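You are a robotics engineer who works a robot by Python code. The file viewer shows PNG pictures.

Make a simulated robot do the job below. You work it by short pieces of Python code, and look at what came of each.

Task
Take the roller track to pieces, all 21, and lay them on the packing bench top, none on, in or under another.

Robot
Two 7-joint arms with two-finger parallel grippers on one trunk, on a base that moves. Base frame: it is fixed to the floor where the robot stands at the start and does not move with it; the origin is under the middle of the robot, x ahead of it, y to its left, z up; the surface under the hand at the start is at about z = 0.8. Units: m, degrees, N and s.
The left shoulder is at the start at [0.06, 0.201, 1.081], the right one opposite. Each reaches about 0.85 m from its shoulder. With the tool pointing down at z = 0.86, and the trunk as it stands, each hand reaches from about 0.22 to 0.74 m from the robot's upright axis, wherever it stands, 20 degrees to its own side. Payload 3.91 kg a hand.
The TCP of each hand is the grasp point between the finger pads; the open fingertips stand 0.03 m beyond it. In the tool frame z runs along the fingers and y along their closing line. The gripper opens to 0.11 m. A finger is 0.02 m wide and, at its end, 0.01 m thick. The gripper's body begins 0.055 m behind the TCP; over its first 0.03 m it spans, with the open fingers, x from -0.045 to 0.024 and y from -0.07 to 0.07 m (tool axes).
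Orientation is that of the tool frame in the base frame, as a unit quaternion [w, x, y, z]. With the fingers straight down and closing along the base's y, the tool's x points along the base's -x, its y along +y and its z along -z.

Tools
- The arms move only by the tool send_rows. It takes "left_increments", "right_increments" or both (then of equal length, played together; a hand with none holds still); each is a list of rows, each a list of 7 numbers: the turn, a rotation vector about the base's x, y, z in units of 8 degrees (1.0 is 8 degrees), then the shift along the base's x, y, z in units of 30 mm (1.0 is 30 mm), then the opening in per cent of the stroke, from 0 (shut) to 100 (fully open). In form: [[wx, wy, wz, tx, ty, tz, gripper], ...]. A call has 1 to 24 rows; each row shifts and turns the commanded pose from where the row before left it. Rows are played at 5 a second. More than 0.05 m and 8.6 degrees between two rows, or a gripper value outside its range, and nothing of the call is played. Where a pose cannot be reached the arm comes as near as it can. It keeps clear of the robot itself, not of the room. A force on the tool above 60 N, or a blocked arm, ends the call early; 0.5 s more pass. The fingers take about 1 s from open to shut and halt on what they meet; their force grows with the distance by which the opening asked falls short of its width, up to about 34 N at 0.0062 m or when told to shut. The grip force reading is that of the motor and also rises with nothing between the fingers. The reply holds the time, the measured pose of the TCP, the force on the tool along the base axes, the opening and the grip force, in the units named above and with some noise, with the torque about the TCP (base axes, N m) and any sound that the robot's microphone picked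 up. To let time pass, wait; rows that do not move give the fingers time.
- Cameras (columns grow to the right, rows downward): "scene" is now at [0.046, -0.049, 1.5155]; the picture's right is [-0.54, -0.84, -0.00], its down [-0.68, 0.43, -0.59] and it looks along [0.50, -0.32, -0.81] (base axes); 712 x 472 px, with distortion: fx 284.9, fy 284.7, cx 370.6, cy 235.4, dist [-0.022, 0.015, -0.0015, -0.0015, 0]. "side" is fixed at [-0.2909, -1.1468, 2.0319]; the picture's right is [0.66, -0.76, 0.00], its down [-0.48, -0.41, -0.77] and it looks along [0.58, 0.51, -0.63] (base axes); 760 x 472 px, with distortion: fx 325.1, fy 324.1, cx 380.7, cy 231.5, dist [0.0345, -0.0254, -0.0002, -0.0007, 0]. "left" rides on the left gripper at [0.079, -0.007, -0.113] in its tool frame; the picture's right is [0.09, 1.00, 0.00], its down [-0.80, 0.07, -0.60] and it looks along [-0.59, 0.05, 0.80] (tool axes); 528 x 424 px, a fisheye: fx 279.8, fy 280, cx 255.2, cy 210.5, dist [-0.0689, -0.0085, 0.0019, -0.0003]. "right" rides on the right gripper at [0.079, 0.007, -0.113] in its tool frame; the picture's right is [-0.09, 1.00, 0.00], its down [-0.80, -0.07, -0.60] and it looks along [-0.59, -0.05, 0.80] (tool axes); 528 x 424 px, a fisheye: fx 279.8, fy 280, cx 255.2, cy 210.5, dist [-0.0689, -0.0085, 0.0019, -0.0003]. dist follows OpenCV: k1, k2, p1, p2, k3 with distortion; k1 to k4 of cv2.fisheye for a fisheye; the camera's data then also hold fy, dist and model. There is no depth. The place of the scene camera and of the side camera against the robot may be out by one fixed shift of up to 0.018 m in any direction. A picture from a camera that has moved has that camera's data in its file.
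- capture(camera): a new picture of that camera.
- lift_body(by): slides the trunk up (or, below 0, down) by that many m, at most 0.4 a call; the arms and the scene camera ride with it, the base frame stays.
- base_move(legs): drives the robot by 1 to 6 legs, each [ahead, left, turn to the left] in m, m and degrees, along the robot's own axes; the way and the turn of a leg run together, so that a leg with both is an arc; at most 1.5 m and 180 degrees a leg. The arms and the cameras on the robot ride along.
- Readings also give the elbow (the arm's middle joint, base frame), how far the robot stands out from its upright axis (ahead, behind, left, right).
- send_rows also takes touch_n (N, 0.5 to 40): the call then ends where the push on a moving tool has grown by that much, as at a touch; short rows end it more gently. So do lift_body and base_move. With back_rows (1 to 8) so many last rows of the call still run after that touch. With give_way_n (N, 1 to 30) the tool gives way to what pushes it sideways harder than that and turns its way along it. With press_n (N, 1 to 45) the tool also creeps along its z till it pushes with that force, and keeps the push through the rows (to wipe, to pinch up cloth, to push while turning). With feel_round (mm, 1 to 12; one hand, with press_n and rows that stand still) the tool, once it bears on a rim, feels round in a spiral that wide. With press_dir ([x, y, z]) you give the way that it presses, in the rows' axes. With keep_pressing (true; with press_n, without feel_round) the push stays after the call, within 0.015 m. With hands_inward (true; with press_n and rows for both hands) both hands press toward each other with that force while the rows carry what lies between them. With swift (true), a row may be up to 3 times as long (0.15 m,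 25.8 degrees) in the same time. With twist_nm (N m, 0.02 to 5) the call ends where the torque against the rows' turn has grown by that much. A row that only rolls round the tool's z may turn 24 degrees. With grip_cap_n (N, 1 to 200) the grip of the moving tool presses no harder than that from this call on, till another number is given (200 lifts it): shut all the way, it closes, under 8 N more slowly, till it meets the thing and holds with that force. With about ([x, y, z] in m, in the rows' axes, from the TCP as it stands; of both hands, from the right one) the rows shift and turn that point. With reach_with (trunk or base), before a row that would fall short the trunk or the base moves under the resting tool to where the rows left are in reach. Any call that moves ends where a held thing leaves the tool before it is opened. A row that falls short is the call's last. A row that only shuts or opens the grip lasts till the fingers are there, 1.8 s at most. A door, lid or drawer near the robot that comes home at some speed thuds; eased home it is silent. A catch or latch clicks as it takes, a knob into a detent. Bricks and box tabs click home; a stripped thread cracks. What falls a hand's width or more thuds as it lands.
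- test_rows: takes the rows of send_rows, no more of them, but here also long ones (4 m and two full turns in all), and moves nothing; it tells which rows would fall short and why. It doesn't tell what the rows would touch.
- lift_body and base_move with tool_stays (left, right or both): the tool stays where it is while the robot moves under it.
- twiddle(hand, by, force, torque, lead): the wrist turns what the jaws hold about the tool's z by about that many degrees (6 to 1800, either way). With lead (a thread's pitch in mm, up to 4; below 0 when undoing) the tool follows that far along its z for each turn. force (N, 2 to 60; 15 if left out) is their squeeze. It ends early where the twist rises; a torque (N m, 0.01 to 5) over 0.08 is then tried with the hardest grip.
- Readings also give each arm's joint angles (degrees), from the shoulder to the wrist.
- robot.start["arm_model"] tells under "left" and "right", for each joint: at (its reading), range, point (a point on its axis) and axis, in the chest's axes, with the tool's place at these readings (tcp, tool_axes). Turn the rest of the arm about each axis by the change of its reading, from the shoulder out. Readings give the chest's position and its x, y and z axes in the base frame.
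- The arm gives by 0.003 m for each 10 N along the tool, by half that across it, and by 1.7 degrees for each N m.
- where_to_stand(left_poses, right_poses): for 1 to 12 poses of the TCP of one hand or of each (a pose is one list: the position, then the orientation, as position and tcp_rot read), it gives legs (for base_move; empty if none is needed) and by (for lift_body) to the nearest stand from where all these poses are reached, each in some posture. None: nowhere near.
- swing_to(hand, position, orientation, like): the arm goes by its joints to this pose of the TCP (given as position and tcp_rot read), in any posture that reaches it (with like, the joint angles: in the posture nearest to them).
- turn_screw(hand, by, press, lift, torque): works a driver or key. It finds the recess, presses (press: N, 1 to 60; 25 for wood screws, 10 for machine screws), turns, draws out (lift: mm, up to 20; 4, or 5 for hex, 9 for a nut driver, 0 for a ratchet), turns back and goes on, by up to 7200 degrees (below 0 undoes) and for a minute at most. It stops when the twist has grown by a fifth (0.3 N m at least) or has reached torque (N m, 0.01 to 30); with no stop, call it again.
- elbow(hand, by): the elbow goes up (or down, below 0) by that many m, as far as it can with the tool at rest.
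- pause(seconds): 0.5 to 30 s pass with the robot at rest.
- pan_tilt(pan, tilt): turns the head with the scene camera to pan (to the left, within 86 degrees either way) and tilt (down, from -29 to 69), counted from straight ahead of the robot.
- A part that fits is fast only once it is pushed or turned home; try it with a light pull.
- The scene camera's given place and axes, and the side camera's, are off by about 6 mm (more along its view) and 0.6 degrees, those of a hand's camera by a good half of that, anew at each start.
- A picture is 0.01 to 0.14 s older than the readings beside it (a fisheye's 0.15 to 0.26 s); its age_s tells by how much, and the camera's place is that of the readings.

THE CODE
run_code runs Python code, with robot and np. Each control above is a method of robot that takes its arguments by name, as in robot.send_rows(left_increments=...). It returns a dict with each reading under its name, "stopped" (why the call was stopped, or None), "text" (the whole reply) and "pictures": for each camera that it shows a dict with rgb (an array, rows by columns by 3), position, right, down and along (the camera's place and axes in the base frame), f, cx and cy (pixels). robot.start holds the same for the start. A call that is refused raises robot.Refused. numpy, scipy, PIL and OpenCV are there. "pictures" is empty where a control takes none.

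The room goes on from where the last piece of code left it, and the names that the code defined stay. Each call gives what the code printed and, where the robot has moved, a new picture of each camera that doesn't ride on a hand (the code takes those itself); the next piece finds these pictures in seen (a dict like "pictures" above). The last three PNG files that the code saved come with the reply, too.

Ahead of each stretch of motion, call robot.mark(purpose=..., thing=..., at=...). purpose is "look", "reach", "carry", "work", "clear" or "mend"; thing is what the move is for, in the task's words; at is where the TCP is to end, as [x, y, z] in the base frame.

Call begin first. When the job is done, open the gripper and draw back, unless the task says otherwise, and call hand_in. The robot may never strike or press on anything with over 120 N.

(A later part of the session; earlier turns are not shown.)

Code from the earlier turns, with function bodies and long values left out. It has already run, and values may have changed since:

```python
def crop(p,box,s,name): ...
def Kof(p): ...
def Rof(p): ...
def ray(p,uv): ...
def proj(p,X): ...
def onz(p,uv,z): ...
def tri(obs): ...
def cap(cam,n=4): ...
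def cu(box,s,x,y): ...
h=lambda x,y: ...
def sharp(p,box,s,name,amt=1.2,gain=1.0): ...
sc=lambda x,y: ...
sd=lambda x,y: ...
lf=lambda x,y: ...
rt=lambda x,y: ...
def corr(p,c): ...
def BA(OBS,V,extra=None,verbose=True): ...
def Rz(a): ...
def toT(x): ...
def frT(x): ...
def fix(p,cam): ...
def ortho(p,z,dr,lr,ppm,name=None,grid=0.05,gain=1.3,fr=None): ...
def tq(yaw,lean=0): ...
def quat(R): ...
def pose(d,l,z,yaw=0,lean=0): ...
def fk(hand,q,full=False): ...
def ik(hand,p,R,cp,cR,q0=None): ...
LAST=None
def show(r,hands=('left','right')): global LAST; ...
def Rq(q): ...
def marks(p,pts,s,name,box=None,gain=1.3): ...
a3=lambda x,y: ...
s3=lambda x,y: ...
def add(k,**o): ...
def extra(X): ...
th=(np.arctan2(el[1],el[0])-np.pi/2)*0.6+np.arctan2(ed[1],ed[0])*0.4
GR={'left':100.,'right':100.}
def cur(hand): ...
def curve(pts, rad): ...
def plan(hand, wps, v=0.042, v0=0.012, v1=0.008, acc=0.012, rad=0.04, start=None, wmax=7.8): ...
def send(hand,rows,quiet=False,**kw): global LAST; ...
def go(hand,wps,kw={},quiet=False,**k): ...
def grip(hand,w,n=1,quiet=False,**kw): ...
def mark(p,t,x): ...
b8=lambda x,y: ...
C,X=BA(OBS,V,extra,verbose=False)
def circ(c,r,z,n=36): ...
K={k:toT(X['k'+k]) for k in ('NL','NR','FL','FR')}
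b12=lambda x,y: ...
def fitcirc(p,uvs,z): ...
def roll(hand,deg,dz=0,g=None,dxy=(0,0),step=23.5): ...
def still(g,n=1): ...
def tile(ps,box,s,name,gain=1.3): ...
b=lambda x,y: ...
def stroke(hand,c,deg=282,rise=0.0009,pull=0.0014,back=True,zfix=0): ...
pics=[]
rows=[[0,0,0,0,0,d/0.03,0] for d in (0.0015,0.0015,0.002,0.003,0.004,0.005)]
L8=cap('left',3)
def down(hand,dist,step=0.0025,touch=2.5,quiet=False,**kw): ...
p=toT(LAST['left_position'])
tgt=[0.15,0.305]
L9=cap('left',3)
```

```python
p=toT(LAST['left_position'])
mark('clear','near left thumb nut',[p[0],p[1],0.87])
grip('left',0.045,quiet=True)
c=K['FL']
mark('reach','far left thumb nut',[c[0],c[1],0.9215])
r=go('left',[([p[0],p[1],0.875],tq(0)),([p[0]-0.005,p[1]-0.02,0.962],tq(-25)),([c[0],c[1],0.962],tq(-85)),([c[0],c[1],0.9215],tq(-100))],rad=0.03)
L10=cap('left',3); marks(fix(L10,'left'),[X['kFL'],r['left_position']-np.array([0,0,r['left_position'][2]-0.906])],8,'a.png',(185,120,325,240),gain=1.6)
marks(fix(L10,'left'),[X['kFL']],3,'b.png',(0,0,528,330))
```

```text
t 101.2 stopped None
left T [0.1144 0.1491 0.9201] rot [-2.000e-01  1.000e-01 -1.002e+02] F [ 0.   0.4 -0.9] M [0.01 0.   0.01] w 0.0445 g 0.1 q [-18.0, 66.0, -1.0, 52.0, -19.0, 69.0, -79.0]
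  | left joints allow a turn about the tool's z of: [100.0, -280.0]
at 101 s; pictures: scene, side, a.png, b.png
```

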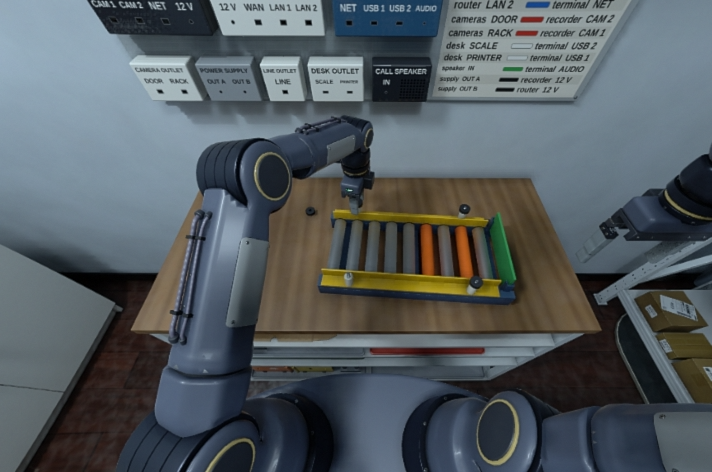

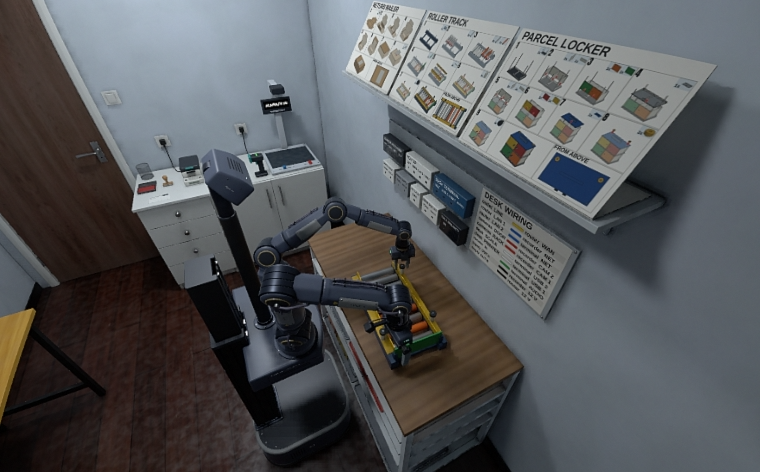

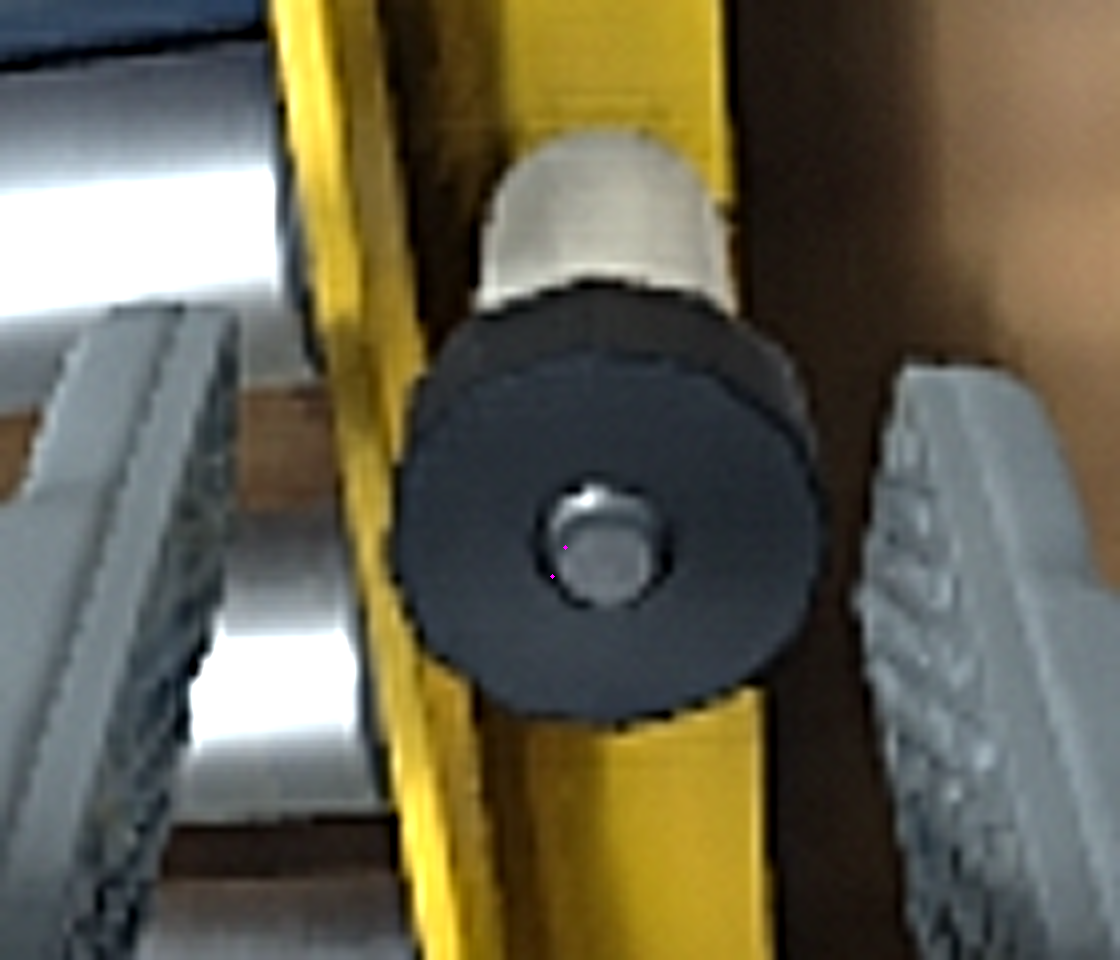

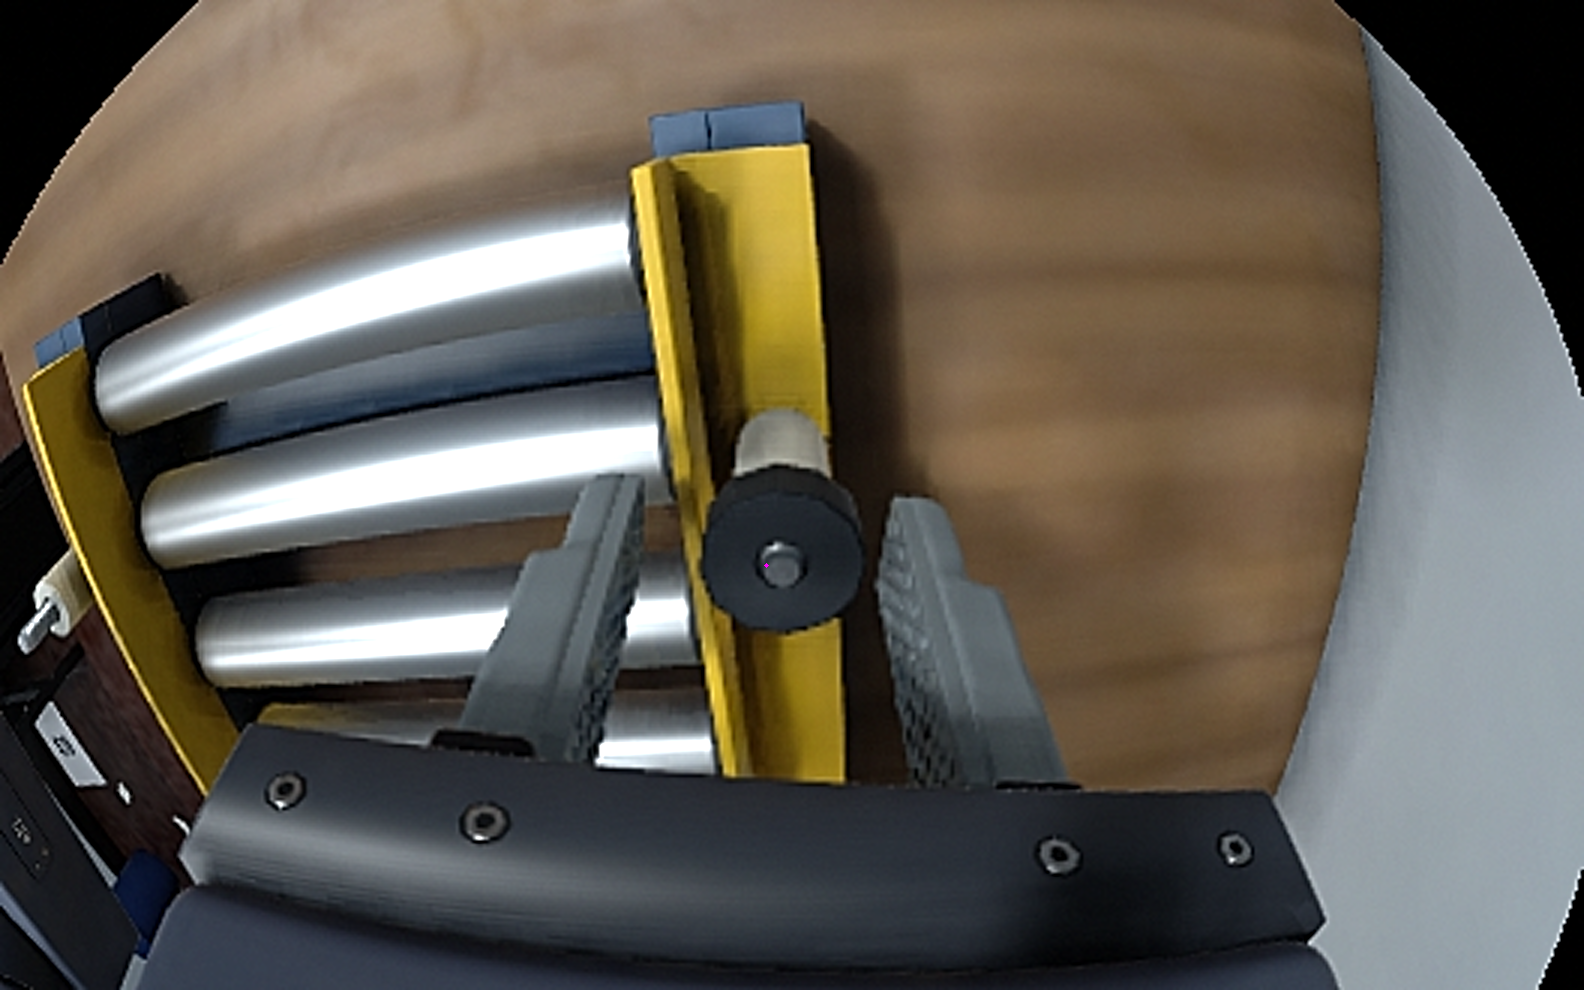

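```python
def offs(hand,pic,uv,z):
    q=fix(pic,hand); x=onz(q,uv,z); p=np.mean([LAST[hand+'_position']],0); print('seen at',toT(x).round(4),'tcp',toT(p).round(4)); return (x-p)[:2]
b=lambda x,y: cu((185,120),8,x,y)
d=offs('left',L10,b(605,563),0.9065); print(d)
mark('work','far left thumb nut',[c[0],c[1],0.93])
rows=[[0,0,0,d[0]/0.03,d[1]/0.03,0.0008/0.03,30]]+still(0)+roll('left',235,dz=0.0018,g=0)
r=send('left',rows,grip_cap_n=30,twist_nm=1.0)
L11=cap('left',3); marks(fix(L11,'left'),[X['kFL']],8,'a.png',(185,120,325,240),gain=1.6)
```

```text
seen at [0.1179 0.1501 0.9065] tcp [0.1144 0.1491 0.9201]
[ 0.00360413 -0.00069692]
t 104.7 stopped None
left T [0.1198 0.148  0.9212] rot [ -0.2   0.3 135. ] F [ 0.4 -4.8 -3.5] M [-0.17 -0.05 -0.04] w 0.0284 g 27.8 q [-34.0, 73.0, -44.0, 51.0, 24.0, 70.0, 137.0]
  | left joints allow a turn about the tool's z of: [340.0, -40.0]
at 105 s; pictures: scene, side, a.png
```

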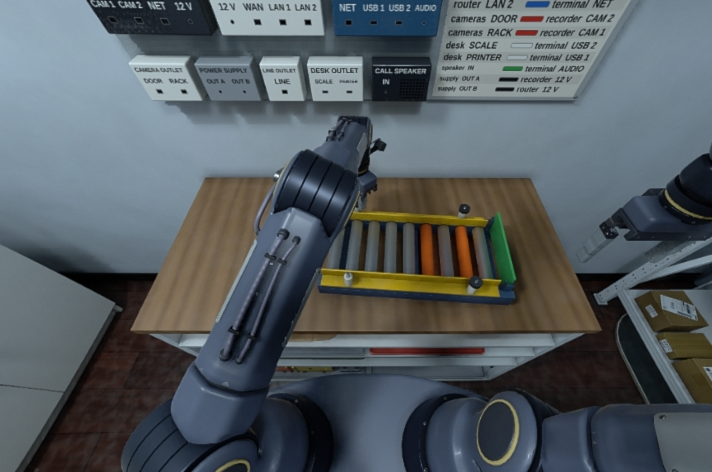

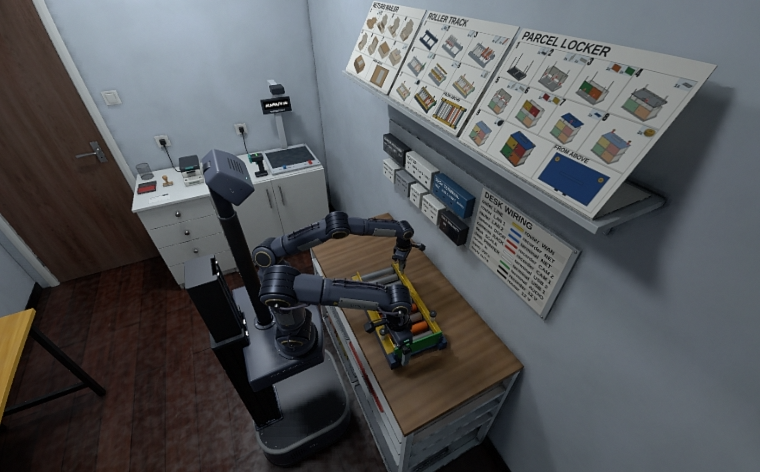

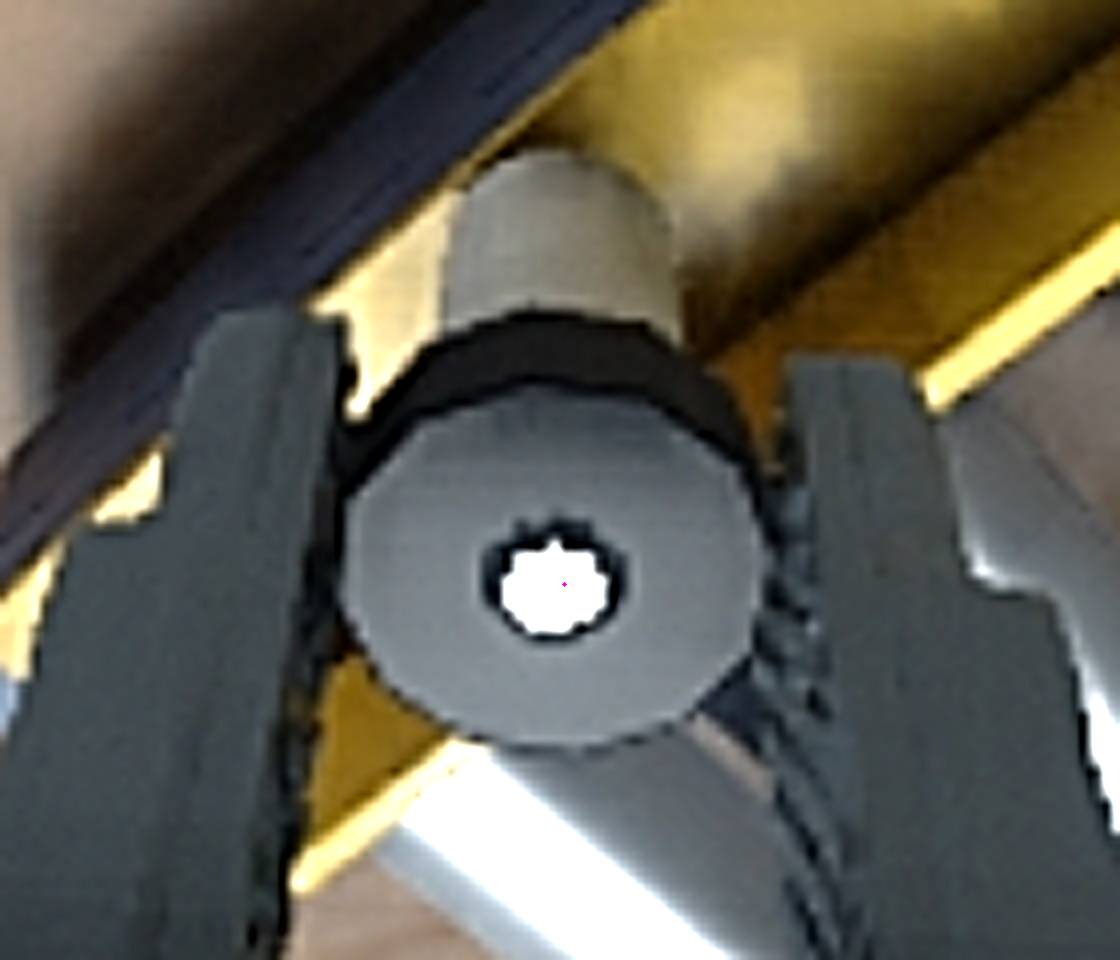

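```python
d=offs('left',L11,b(555,590),0.9065)
def stroke(hand,deg=305,rise=0.001,pull=0.0014,dT=(0,0),zfix=0,capn=20):
    dxy=(Rz(th)@np.r_[dT,0])[:2]
    r=send(hand,still(37)+roll(hand,-deg,dz=-pull+zfix,g=37,dxy=dxy),quiet=True)
    if r['stopped']: return r,None
    pb=toT(LAST[hand+'_position'])
    r=send(hand,still(0)+roll(hand,deg,dz=rise+pull,g=0),quiet=True,grip_cap_n=capn)
    F=np.array(r[hand+'_force'])@Rz(th); pe=toT(r[hand+'_position'])
    print('t',r['clock'],'from',pb.round(4),'to',pe.round(4),'F',F.round(1),'Mz',r[hand+'_torque'][2],'w',r[hand+'_width'],[l for l in r['text'].split('\n') if 'sound' in l or 'hear' in l])
    return r,F
pics=[]; dT=(-0.0012,-0.0003)
for i in range(6):
    r,F=stroke('left',dT=dT); 
    pics.append(cap('left',2))
    if F is None or r['stopped'] or F[2]>-1.5: break
    dT=np.clip(F[:2]*0.00008,-0.0006,0.0006)
tile(pics,(222,140,288,220),4,'a.png',gain=1.2)
```

```text
seen at [0.1158 0.1516 0.9065] tcp [0.1198 0.148  0.9212]
t 112.8 from [0.1162 0.1518 0.9229] to [0.1166 0.1496 0.9235] F [ 0.2 -2.4 -2.1] Mz -0.04 w 0.0292 []
t 120.4 from [0.1181 0.1499 0.923 ] to [0.1183 0.1502 0.9236] F [ 0.1 -3.2 -3.9] Mz -0.02 w 0.0291 []
t 128.5 from [0.1169 0.1512 0.9247] to [0.1164 0.1501 0.9261] F [-1.5 -0.3 -1.8] Mz -0.02 w 0.0272 []
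t 136.1 from [0.1184 0.1514 0.9251] to [0.1165 0.1491 0.9283] F [ 1.3 -2.  -0.2] Mz -0.02 w 0.028 []
at 136 s; pictures: scene, side, a.png
```

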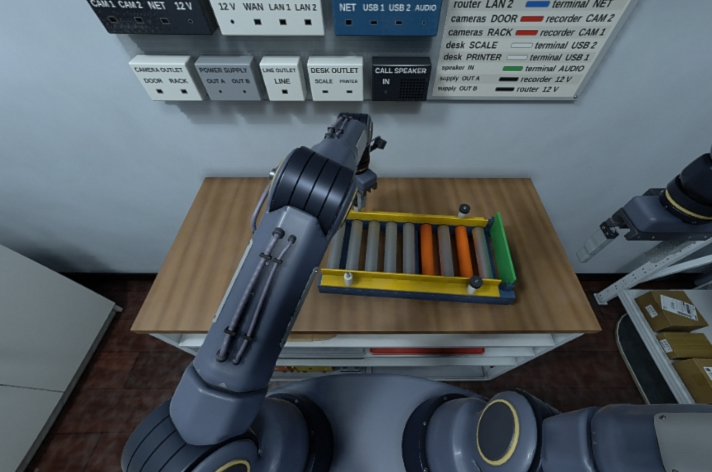

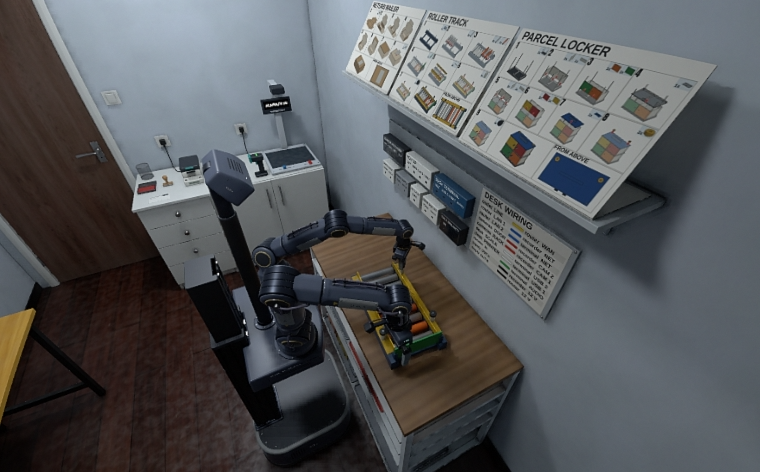

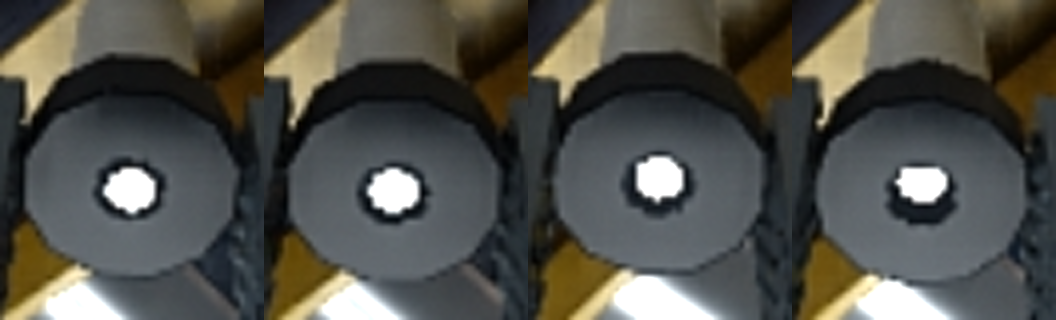

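```python
def drawoff(hand,steps=(0.0015,0.002,0.003,0.004,0.005)):
    return send(hand,[[0,0,0,0,0,d/0.03,0] for d in steps],touch_n=6,quiet=True)
tgt=[0.105,0.305]
mark('carry','far left thumb nut',tgt+[0.832])
r=drawoff('left'); assert not r['stopped']
p=toT(LAST['left_position'])
r=go('left',[([p[0],p[1],0.972],tq(120)),([tgt[0],tgt[1],0.972],tq(35)),([tgt[0],tgt[1],0.841],tq(0))],rad=0.05,v0=0.02)
r=down('left',0.016)
L12=cap('left',2)
p=toT(LAST['left_position'])
if r['stopped']:
    mark('clear','far left thumb nut',[p[0],p[1],0.87]); grip('left',0.045,quiet=True)
    c=[0.1162,0.1506]
    mark('reach','far left sleeve',[c[0],c[1],0.902])
    r=go('left',[([p[0],p[1],0.865],tq(0),0.045),([p[0],p[1]-0.01,0.962],tq(0),0.04),([c[0],c[1],0.962],tq(0),0.036),([c[0],c[1],0.902],tq(0))],rad=0.035)
L13=cap('left',3); marks(fix(L13,'left'),[frT(c+[0.9065]),r['left_position']-np.array([0,0,r['left_position'][2]-0.9065])],8,'a.png',(185,120,325,240),gain=1.6)
marks(fix(L12,'left'),[],2,'b.png',(0,0,528,330))
```

```text
t 141.8 stopped None
left T [0.1051 0.3065 0.8406] rot [0.  0.4 0.1] F [ 0.4 -0.  -1.2] M [-0.01 -0.04 -0.01] w 0.028 g 19.6 q [-8.0, 66.0, -18.0, 61.0, -5.0, 55.0, -0.0]
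  | left joints allow a turn about the tool's z of: [190.0, -200.0]
t 143.4 stopped stopped in row 5 (left hand): the force on the tool changed by as much as was asked; the commanded pose now lies on the row's line, as far along as the tool got
left T [0.1054 0.3057 0.8338] rot [0.  0.4 0.1] F [ 0.4 -0.4  0.5] M [0.02 0.01 0.01] w 0.028 g 18.6 q [-8.0, 67.0, -18.0, 61.0, -5.0, 54.0, -0.0]
  | left joints allow a turn about the tool's z of: [190.0, -200.0]
  | stopped in row 5 (left hand): the force on the tool changed by as much as was asked; the commanded pose now lies on the row's line, as far along as the tool got
t 147.0 stopped None
left T [0.1169 0.1499 0.8996] rot [-0.4 -0.3  0.1] F [-0.3  1.1 -0.4] M [-0.04  0.   -0.02] w 0.0362 g 0.0 q [-23.0, 69.0, -16.0, 53.0, -4.0, 65.0, 15.0]
  | left joints allow a turn about the tool's z of: [200.0, -180.0]
at 147 s; pictures: scene, side, a.png, b.png
```

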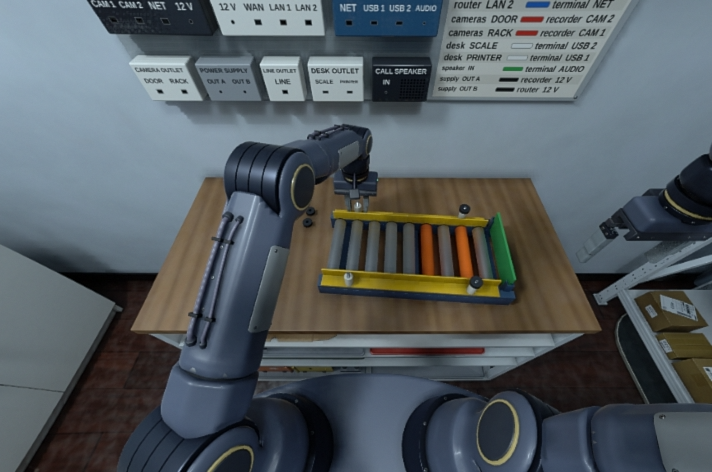

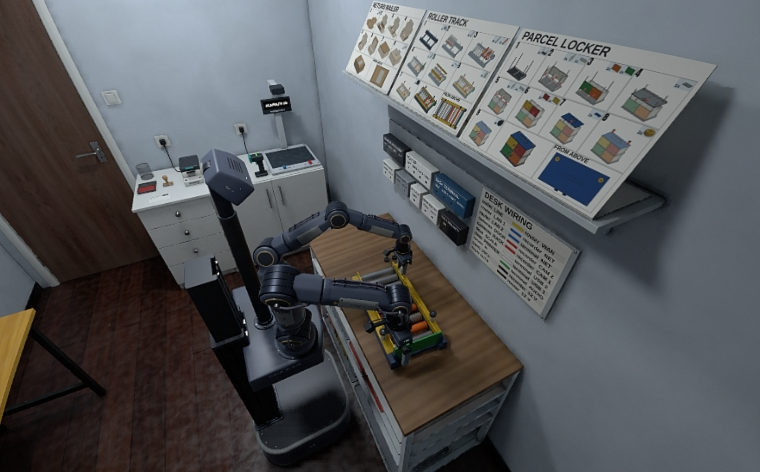

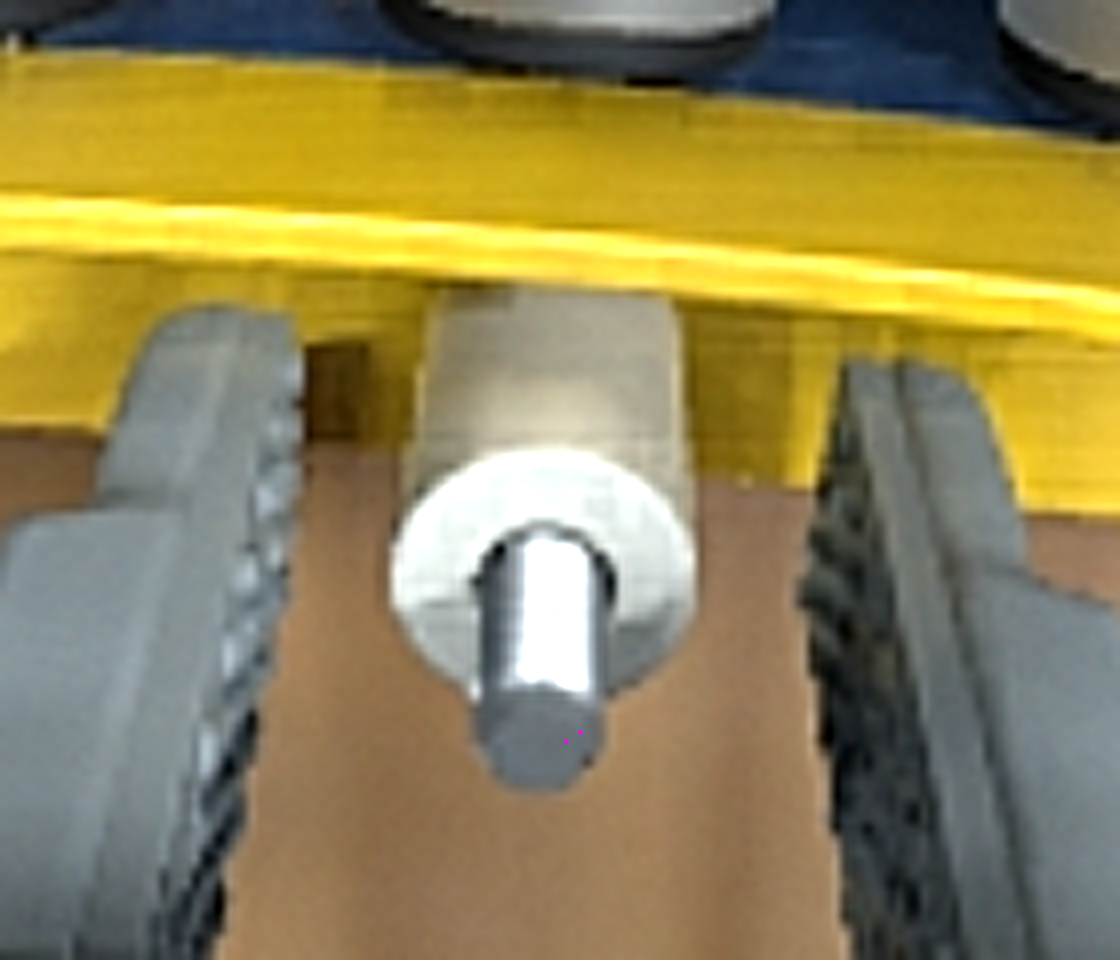

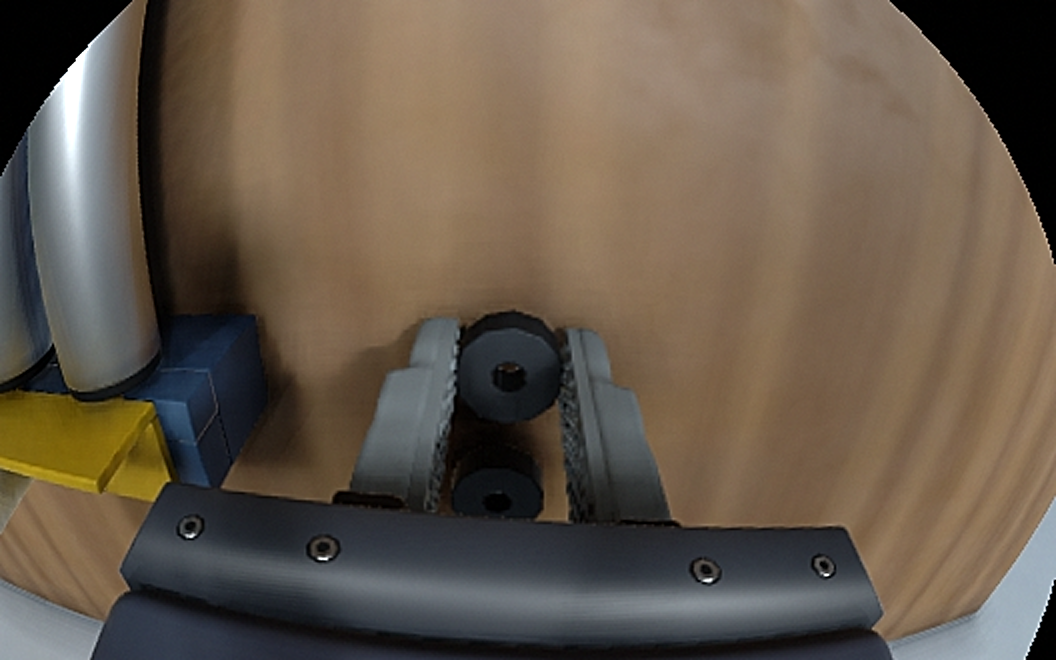

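```python
def shut(hand,dT=(0,0,0),capn=12,quiet=False,g0=None):
    dv=Rz(th)@np.array(dT,float)/0.03
    rows=([[0,0,0,*dv,GR[hand]*0.8 if g0 is None else g0]] if np.linalg.norm(dT)>0.0007 else [])+still(0)
    return send(hand,rows,grip_cap_n=capn,quiet=quiet)
mark('work','far left sleeve',[0.1162,0.1495,0.9])
r=shut('left',(0,-0.001,0))
p=toT(LAST['left_position']); zg=p[2]; tgt=[0.063,0.305]; zp=zg-0.854+0.802
mark('carry','far left sleeve',tgt+[zp])
r=go('left',[([p[0],p[1],0.99],),([tgt[0],tgt[1],0.99],tq(0)),([tgt[0],tgt[1],zp+0.008],tq(0))],rad=[0.028,0.06],v0=0.006,acc=0.009)
r=down('left',0.016,touch=2)
L14=cap('left',2); marks(fix(L14,'left'),[],3,'b.png',(0,0,528,330))
```

```text
t 148.9 stopped None
left T [0.1162 0.1493 0.8998] rot [0.  0.  0.1] F [0.  0.6 2. ] M [-0.01 -0.06 -0.01] w 0.0193 g 9.7 q [-23.0, 69.0, -16.0, 52.0, -4.0, 65.0, 15.0]
  | left joints allow a turn about the tool's z of: [200.0, -180.0]
t 151.7 stopped None
left T [0.0607 0.3045 0.8573] rot [ 0.  -0.1  0.1] F [ 0.4  0.2 -1.2] M [0.   0.04 0.02] w 0.0193 g 10.0 q [-10.0, 58.0, -17.0, 75.0, -7.0, 49.0, 2.0]
  | left joints allow a turn about the tool's z of: [200.0, -210.0]
t 153.5 stopped stopped in row 7 (left hand): the force on the tool changed by as much as was asked; the commanded pose now lies on the row's line, as far along as the tool got
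left T [0.0624 0.3067 0.8453] rot [ 0.  -0.1  0.1] F [-0.6  0.4  0.5] M [ 0.04 -0.02  0.02] w 0.0193 g 10.3 q [-10.0, 59.0, -17.0, 75.0, -7.0, 48.0, 1.0]
  | left joints allow a turn about the tool's z of: [200.0, -210.0]
  | stopped in row 7 (left hand): the force on the tool changed by as much as was asked; the commanded pose now lies on the row's line, as far along as the tool got
at 154 s; pictures: scene, side, b.png
```

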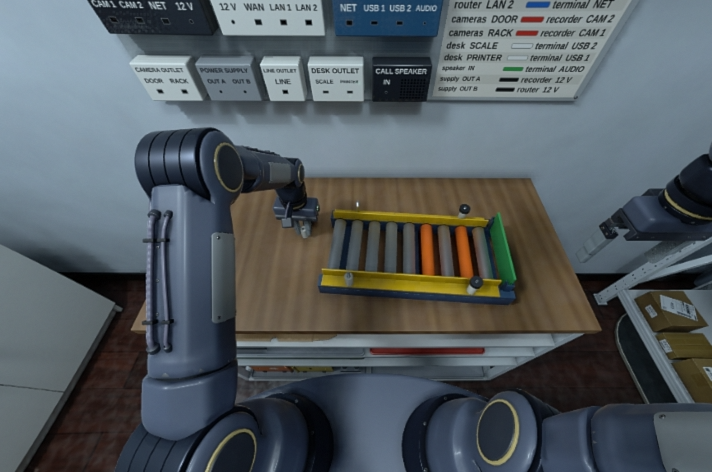

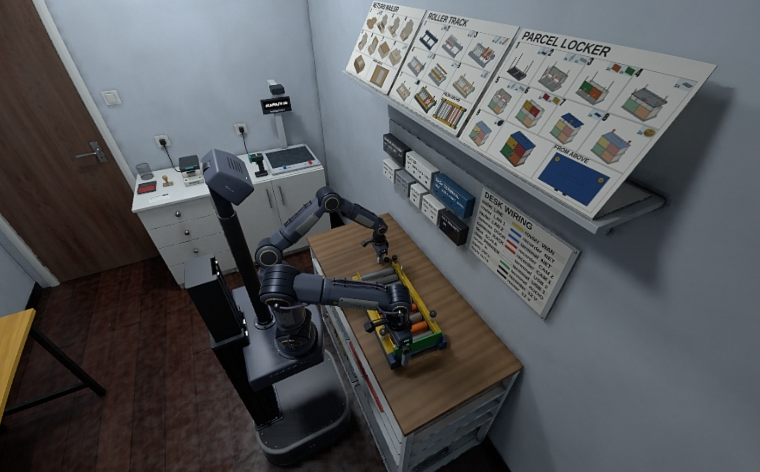

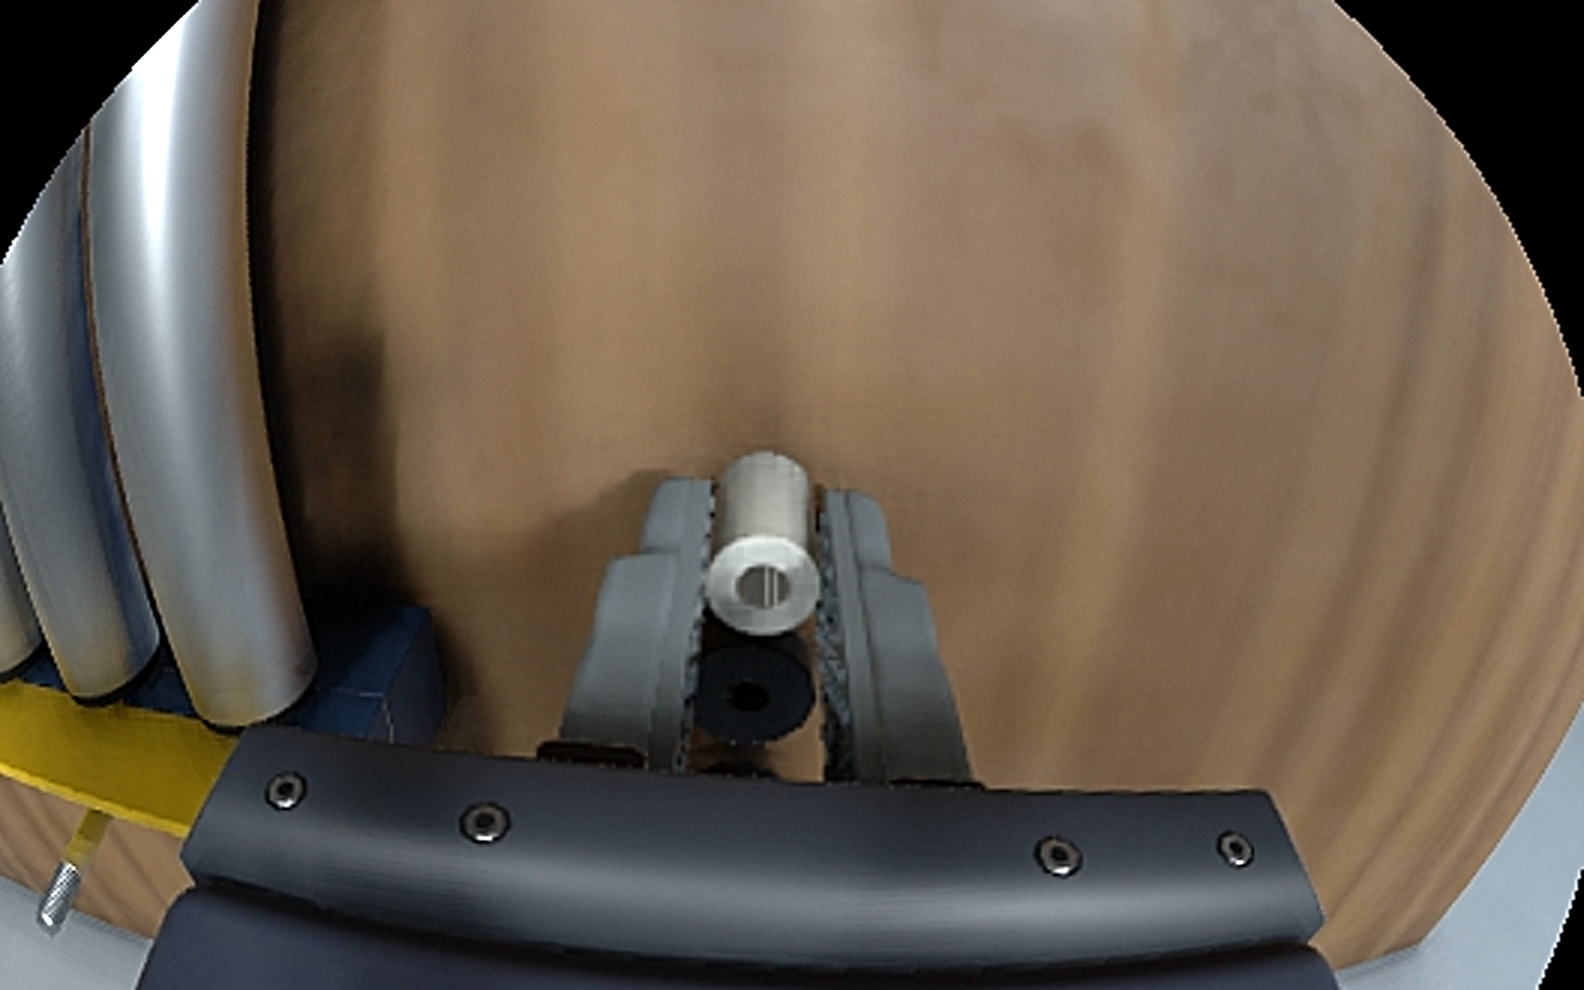

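```python
p=toT(LAST['left_position'])
mark('clear','far left sleeve',[p[0],p[1],0.89]); grip('left',0.036,quiet=True)
c=[-0.1100,0.1502]
mark('reach','near left sleeve',[c[0],c[1],0.902])
r=go('left',[([p[0],p[1],0.93],tq(0)),([c[0],c[1],0.985],tq(0),0.036),([c[0],c[1],0.902],tq(0))],rad=[0.05,0.04])
L15=cap('left',3); marks(fix(L15,'left'),[frT(c+[0.9065]),r['left_position']-np.array([0,0,r['left_position'][2]-0.9065])],8,'a.png',(185,120,325,240),gain=1.6)
```

```text
t 156.9 stopped None
left T [-0.1092  0.1477  0.9021] rot [0.1 0.  0.1] F [0.6 0.1 0.1] M [ 0.01 -0.03 -0.01] w 0.0366 g 0.1 q [-39.0, 44.0, -18.0, 111.0, -10.0, 36.0, 29.0]
  | left joints allow a turn about the tool's z of: [240.0, -200.0]
at 157 s; pictures: scene, side, a.png
```

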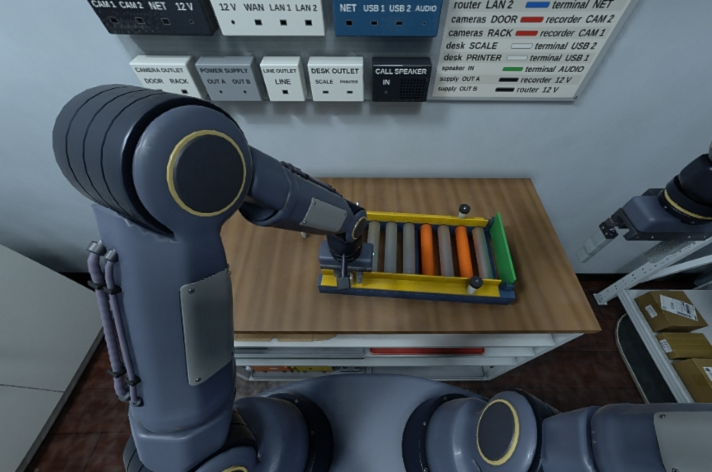

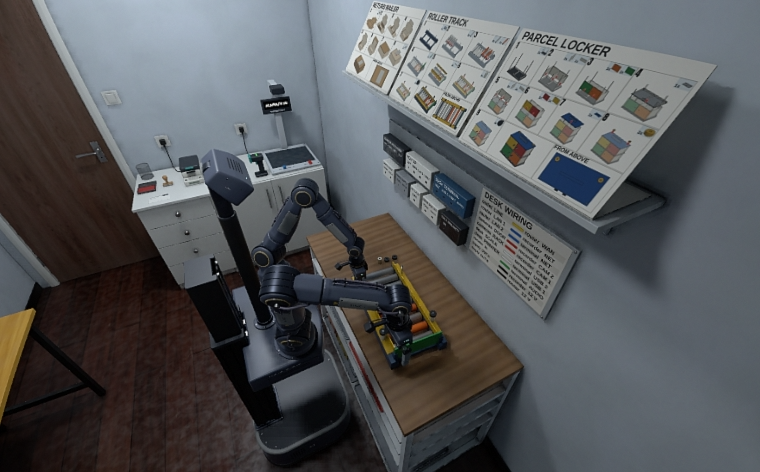

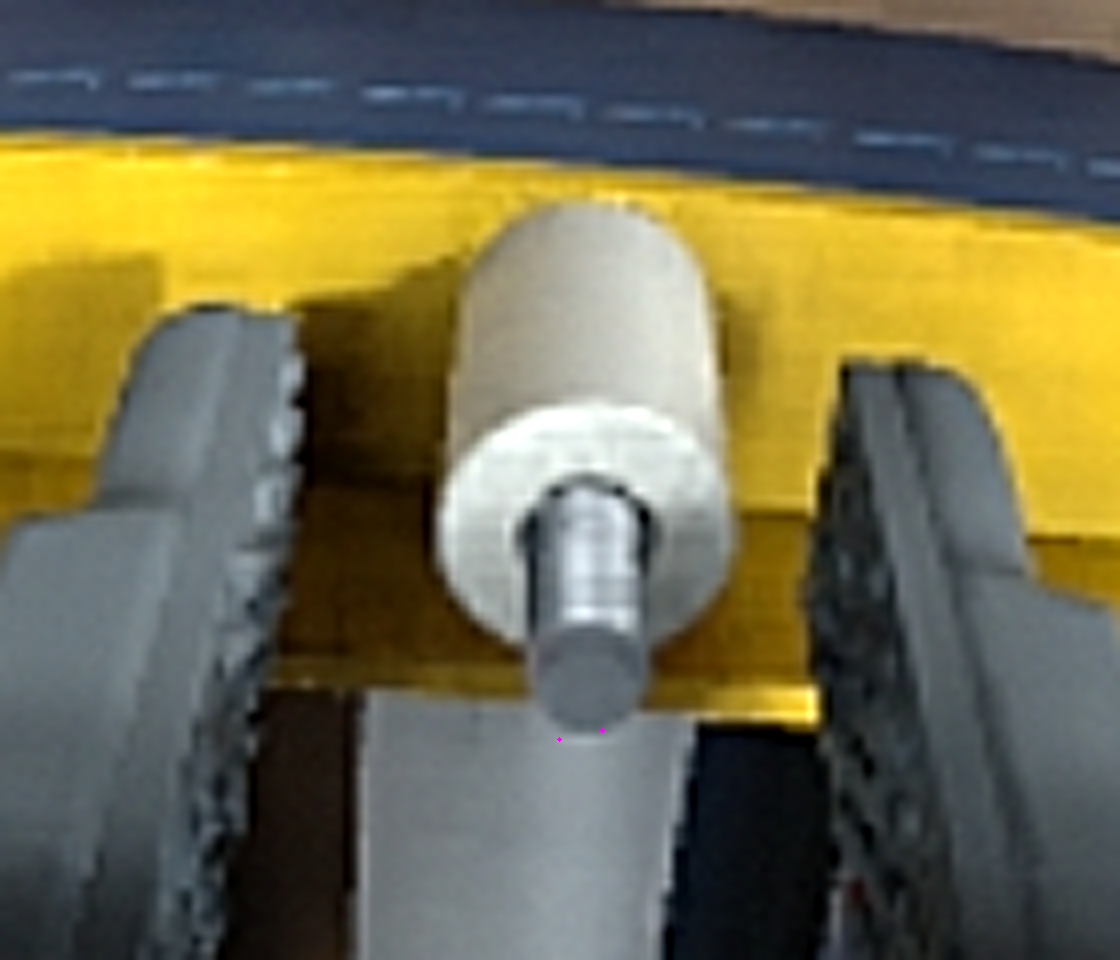

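```python
d=offs('left',L15,b(585,680),0.9065); d2=offs('left',L15,b(585,530),0.891); print(toT(onz(fix(L15,'left'),b(590,198),0.8545)))
dT=np.r_[(d+d2)/2,0]@Rz(th); print(dT)
mark('work','near left sleeve',[c[0],c[1],0.9])
r=shut('left',dT+[0,0,-0.001])
p=toT(LAST['left_position']); zg=p[2]; tgt=[0.025,0.305]; zp=zg-0.0545
mark('carry','near left sleeve',tgt+[zp])
r=go('left',[([p[0],p[1],0.99],),([tgt[0],tgt[1],0.99],tq(0)),([tgt[0],tgt[1],zp+0.006],tq(0))],rad=[0.028,0.06],v0=0.006,acc=0.009)
r=down('left',0.016,touch=2)
L16=cap('left',2); marks(fix(L16,'left'),[],3,'b.png',(0,0,528,330))
```

```text
seen at [-0.1135  0.1488  0.9065] tcp [-0.1092  0.1477  0.9021]
seen at [-0.1143  0.1489  0.891 ] tcp [-0.1092  0.1477  0.9021]
[-0.12191499  0.14889314  0.8545    ]
[-0.00474296  0.00117571  0.        ]
t 158.9 stopped None
left T [-0.1139  0.149   0.9018] rot [0.1 0.  0.1] F [0.3 0.1 0.8] M [ 0.01  0.   -0.03] w 0.0194 g 10.1 q [-39.0, 43.0, -18.0, 112.0, -10.0, 35.0, 30.0]
  | left joints allow a turn about the tool's z of: [240.0, -200.0]
t 161.9 stopped None
left T [0.0226 0.3057 0.8512] rot [0.1 0.  0.1] F [-0.6 -0.6  0.4] M [-0.   -0.01  0.  ] w 0.0194 g 10.1 q [-11.0, 54.0, -18.0, 86.0, -8.0, 43.0, 2.0]
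  | left joints allow a turn about the tool's z of: [210.0, -210.0]
t 163.3 stopped stopped in row 5 (left hand): the force on the tool changed by as much as was asked; the commanded pose now lies on the row's line, as far along as the tool got
left T [0.0234 0.3067 0.8469] rot [0.1 0.  0.1] F [ 0.1 -0.  -0.4] M [-0.01 -0.03 -0.02] w 0.0194 g 9.6 q [-11.0, 54.0, -18.0, 85.0, -8.0, 42.0, 2.0]
  | left joints allow a turn about the tool's z of: [210.0, -210.0]
  | stopped in row 5 (left hand): the force on the tool changed by as much as was asked; the commanded pose now lies on the row's line, as far along as the tool got
at 163 s; pictures: scene, side, b.png
```

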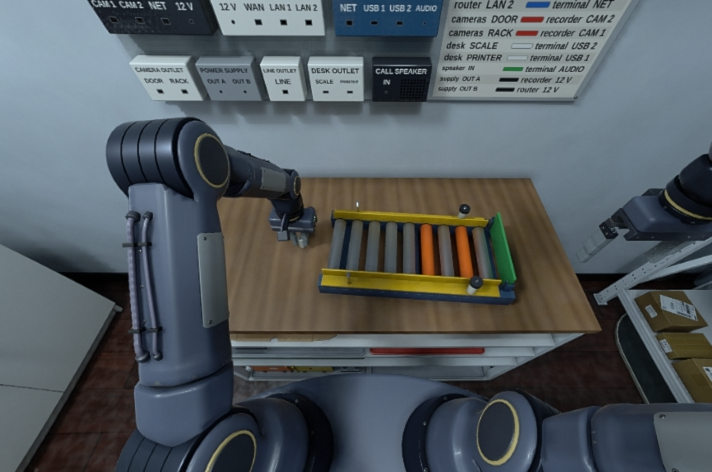

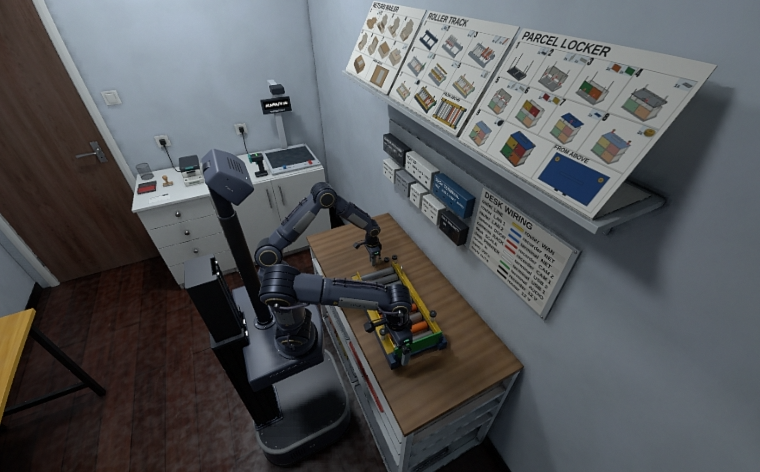

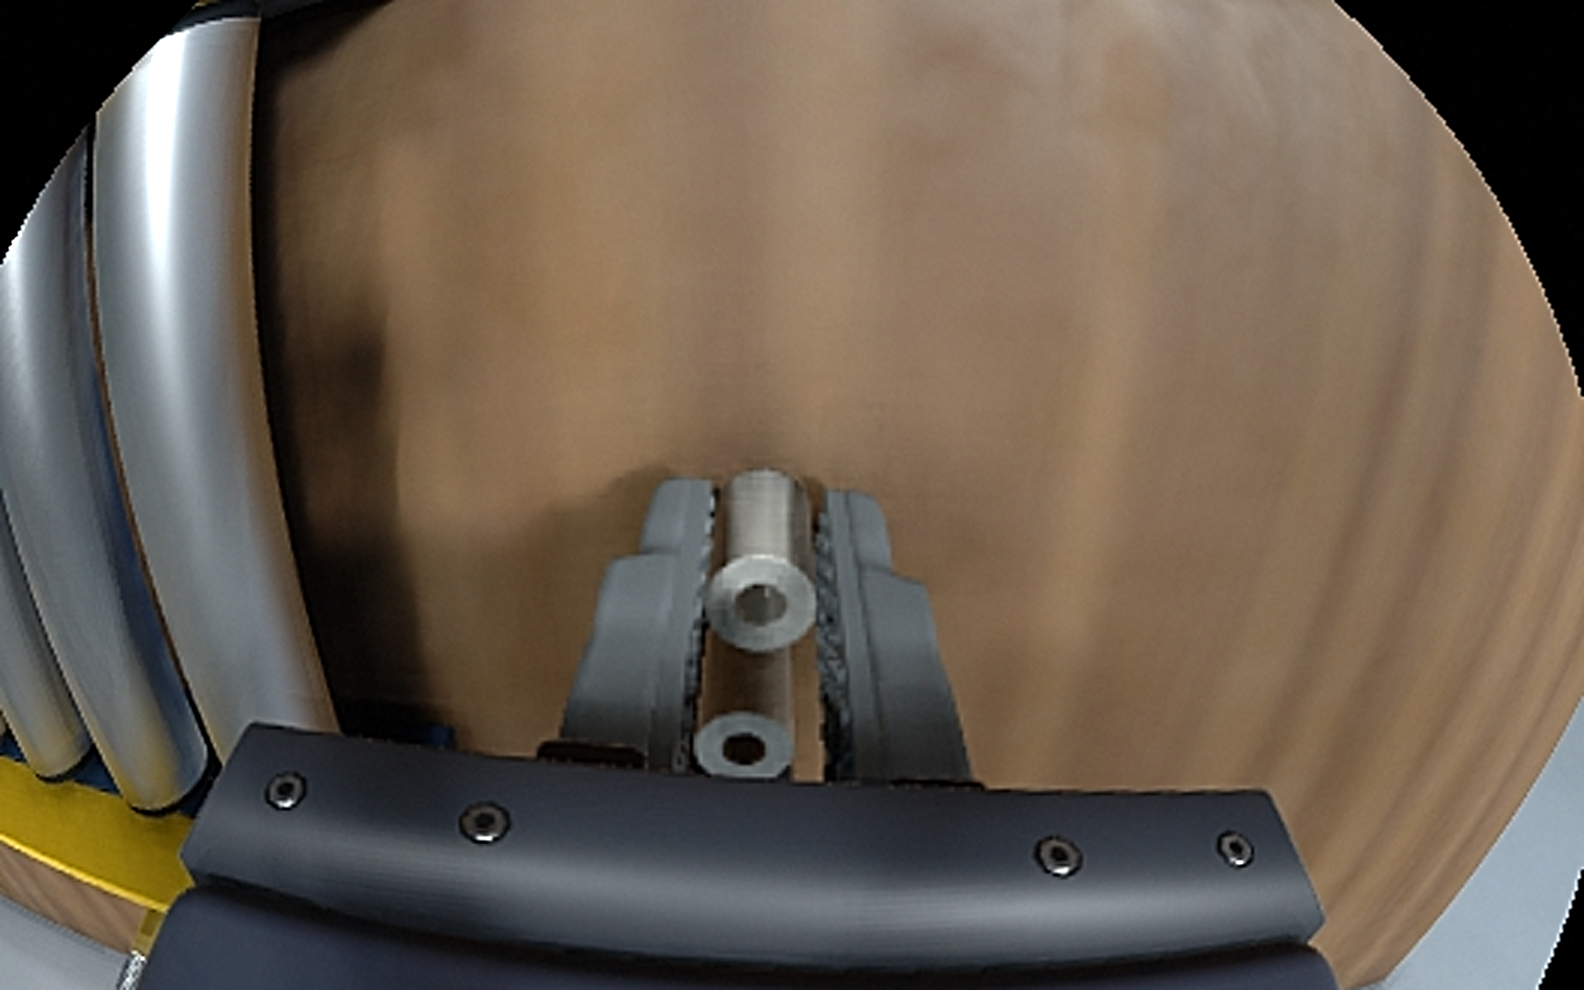

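```python
def send2(rl,rr,quiet=False,**kw):
    global LAST
    n=max(len(rl),len(rr)); rl=rl+still(rl[-1][6],n-len(rl)); rr=rr+still(rr[-1][6],n-len(rr))
    for i in range(0,n,24):
        r=robot.send_rows(left_increments=rl[i:i+24],right_increments=rr[i:i+24],**kw); LAST=r; GR['left']=rl[i:i+24][-1][6]; GR['right']=rr[i:i+24][-1][6]
        if r['stopped']: break
    if not quiet or r['stopped']: show(r)
    return r
p=toT(LAST['left_position'])
mark('clear','near left sleeve',[-0.03,0.27,0.97]); grip('left',0.036,quiet=True)
rl=plan('left',[([p[0],p[1],0.94],tq(0)),([-0.03,0.27,0.97],tq(35),0.03)],rad=0.04,v=0.025)
c=[-0.1103,-0.1495]
mark('reach','near right thumb nut',c+[0.921])
rr=plan('right',[([c[0],c[1],1.0],tq(-85),0.047),([c[0],c[1],0.921],tq(-115))],rad=0.05); rr+=still(rr[-1][6])
print(len(rl),len(rr))
r=send2(rl,rr)
R5=cap('right',3); marks(fix(R5,'right'),[frT(c+[0.9065]),r['right_position']-np.array([0,0,r['right_position'][2]-0.9065])],8,'a.png',(185,120,325,240),gain=1.6)
marks(fix(R5,'right'),X.values(),3,'b.png',(0,0,528,330))
```

```text
9 19
t 168.4 stopped None
left T [-0.0305  0.271   0.9695] rot [-0.2 -0.6 34.8] F [0.  0.  0.9] M [ 0.02 -0.01  0.01] w 0.0306 g 0.1 q [-30.0, 37.0, -29.0, 97.0, -4.0, 51.0, 39.0]
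right T [-0.1107 -0.1484  0.9209] rot [-1.00e-01  4.00e-01 -1.15e+02] F [ 0.4  0.2 -0.2] M [0.01 0.03 0.03] w 0.0472 g 0.0 q [2.0, 23.0, -3.0, 121.0, -31.0, 38.0, 138.0]
  | left joints allow a turn about the tool's z of: [240.0, -180.0]
  | right joints allow a turn about the tool's z of: [120.0, -340.0]
at 168 s; pictures: scene, side, a.png, b.png
```

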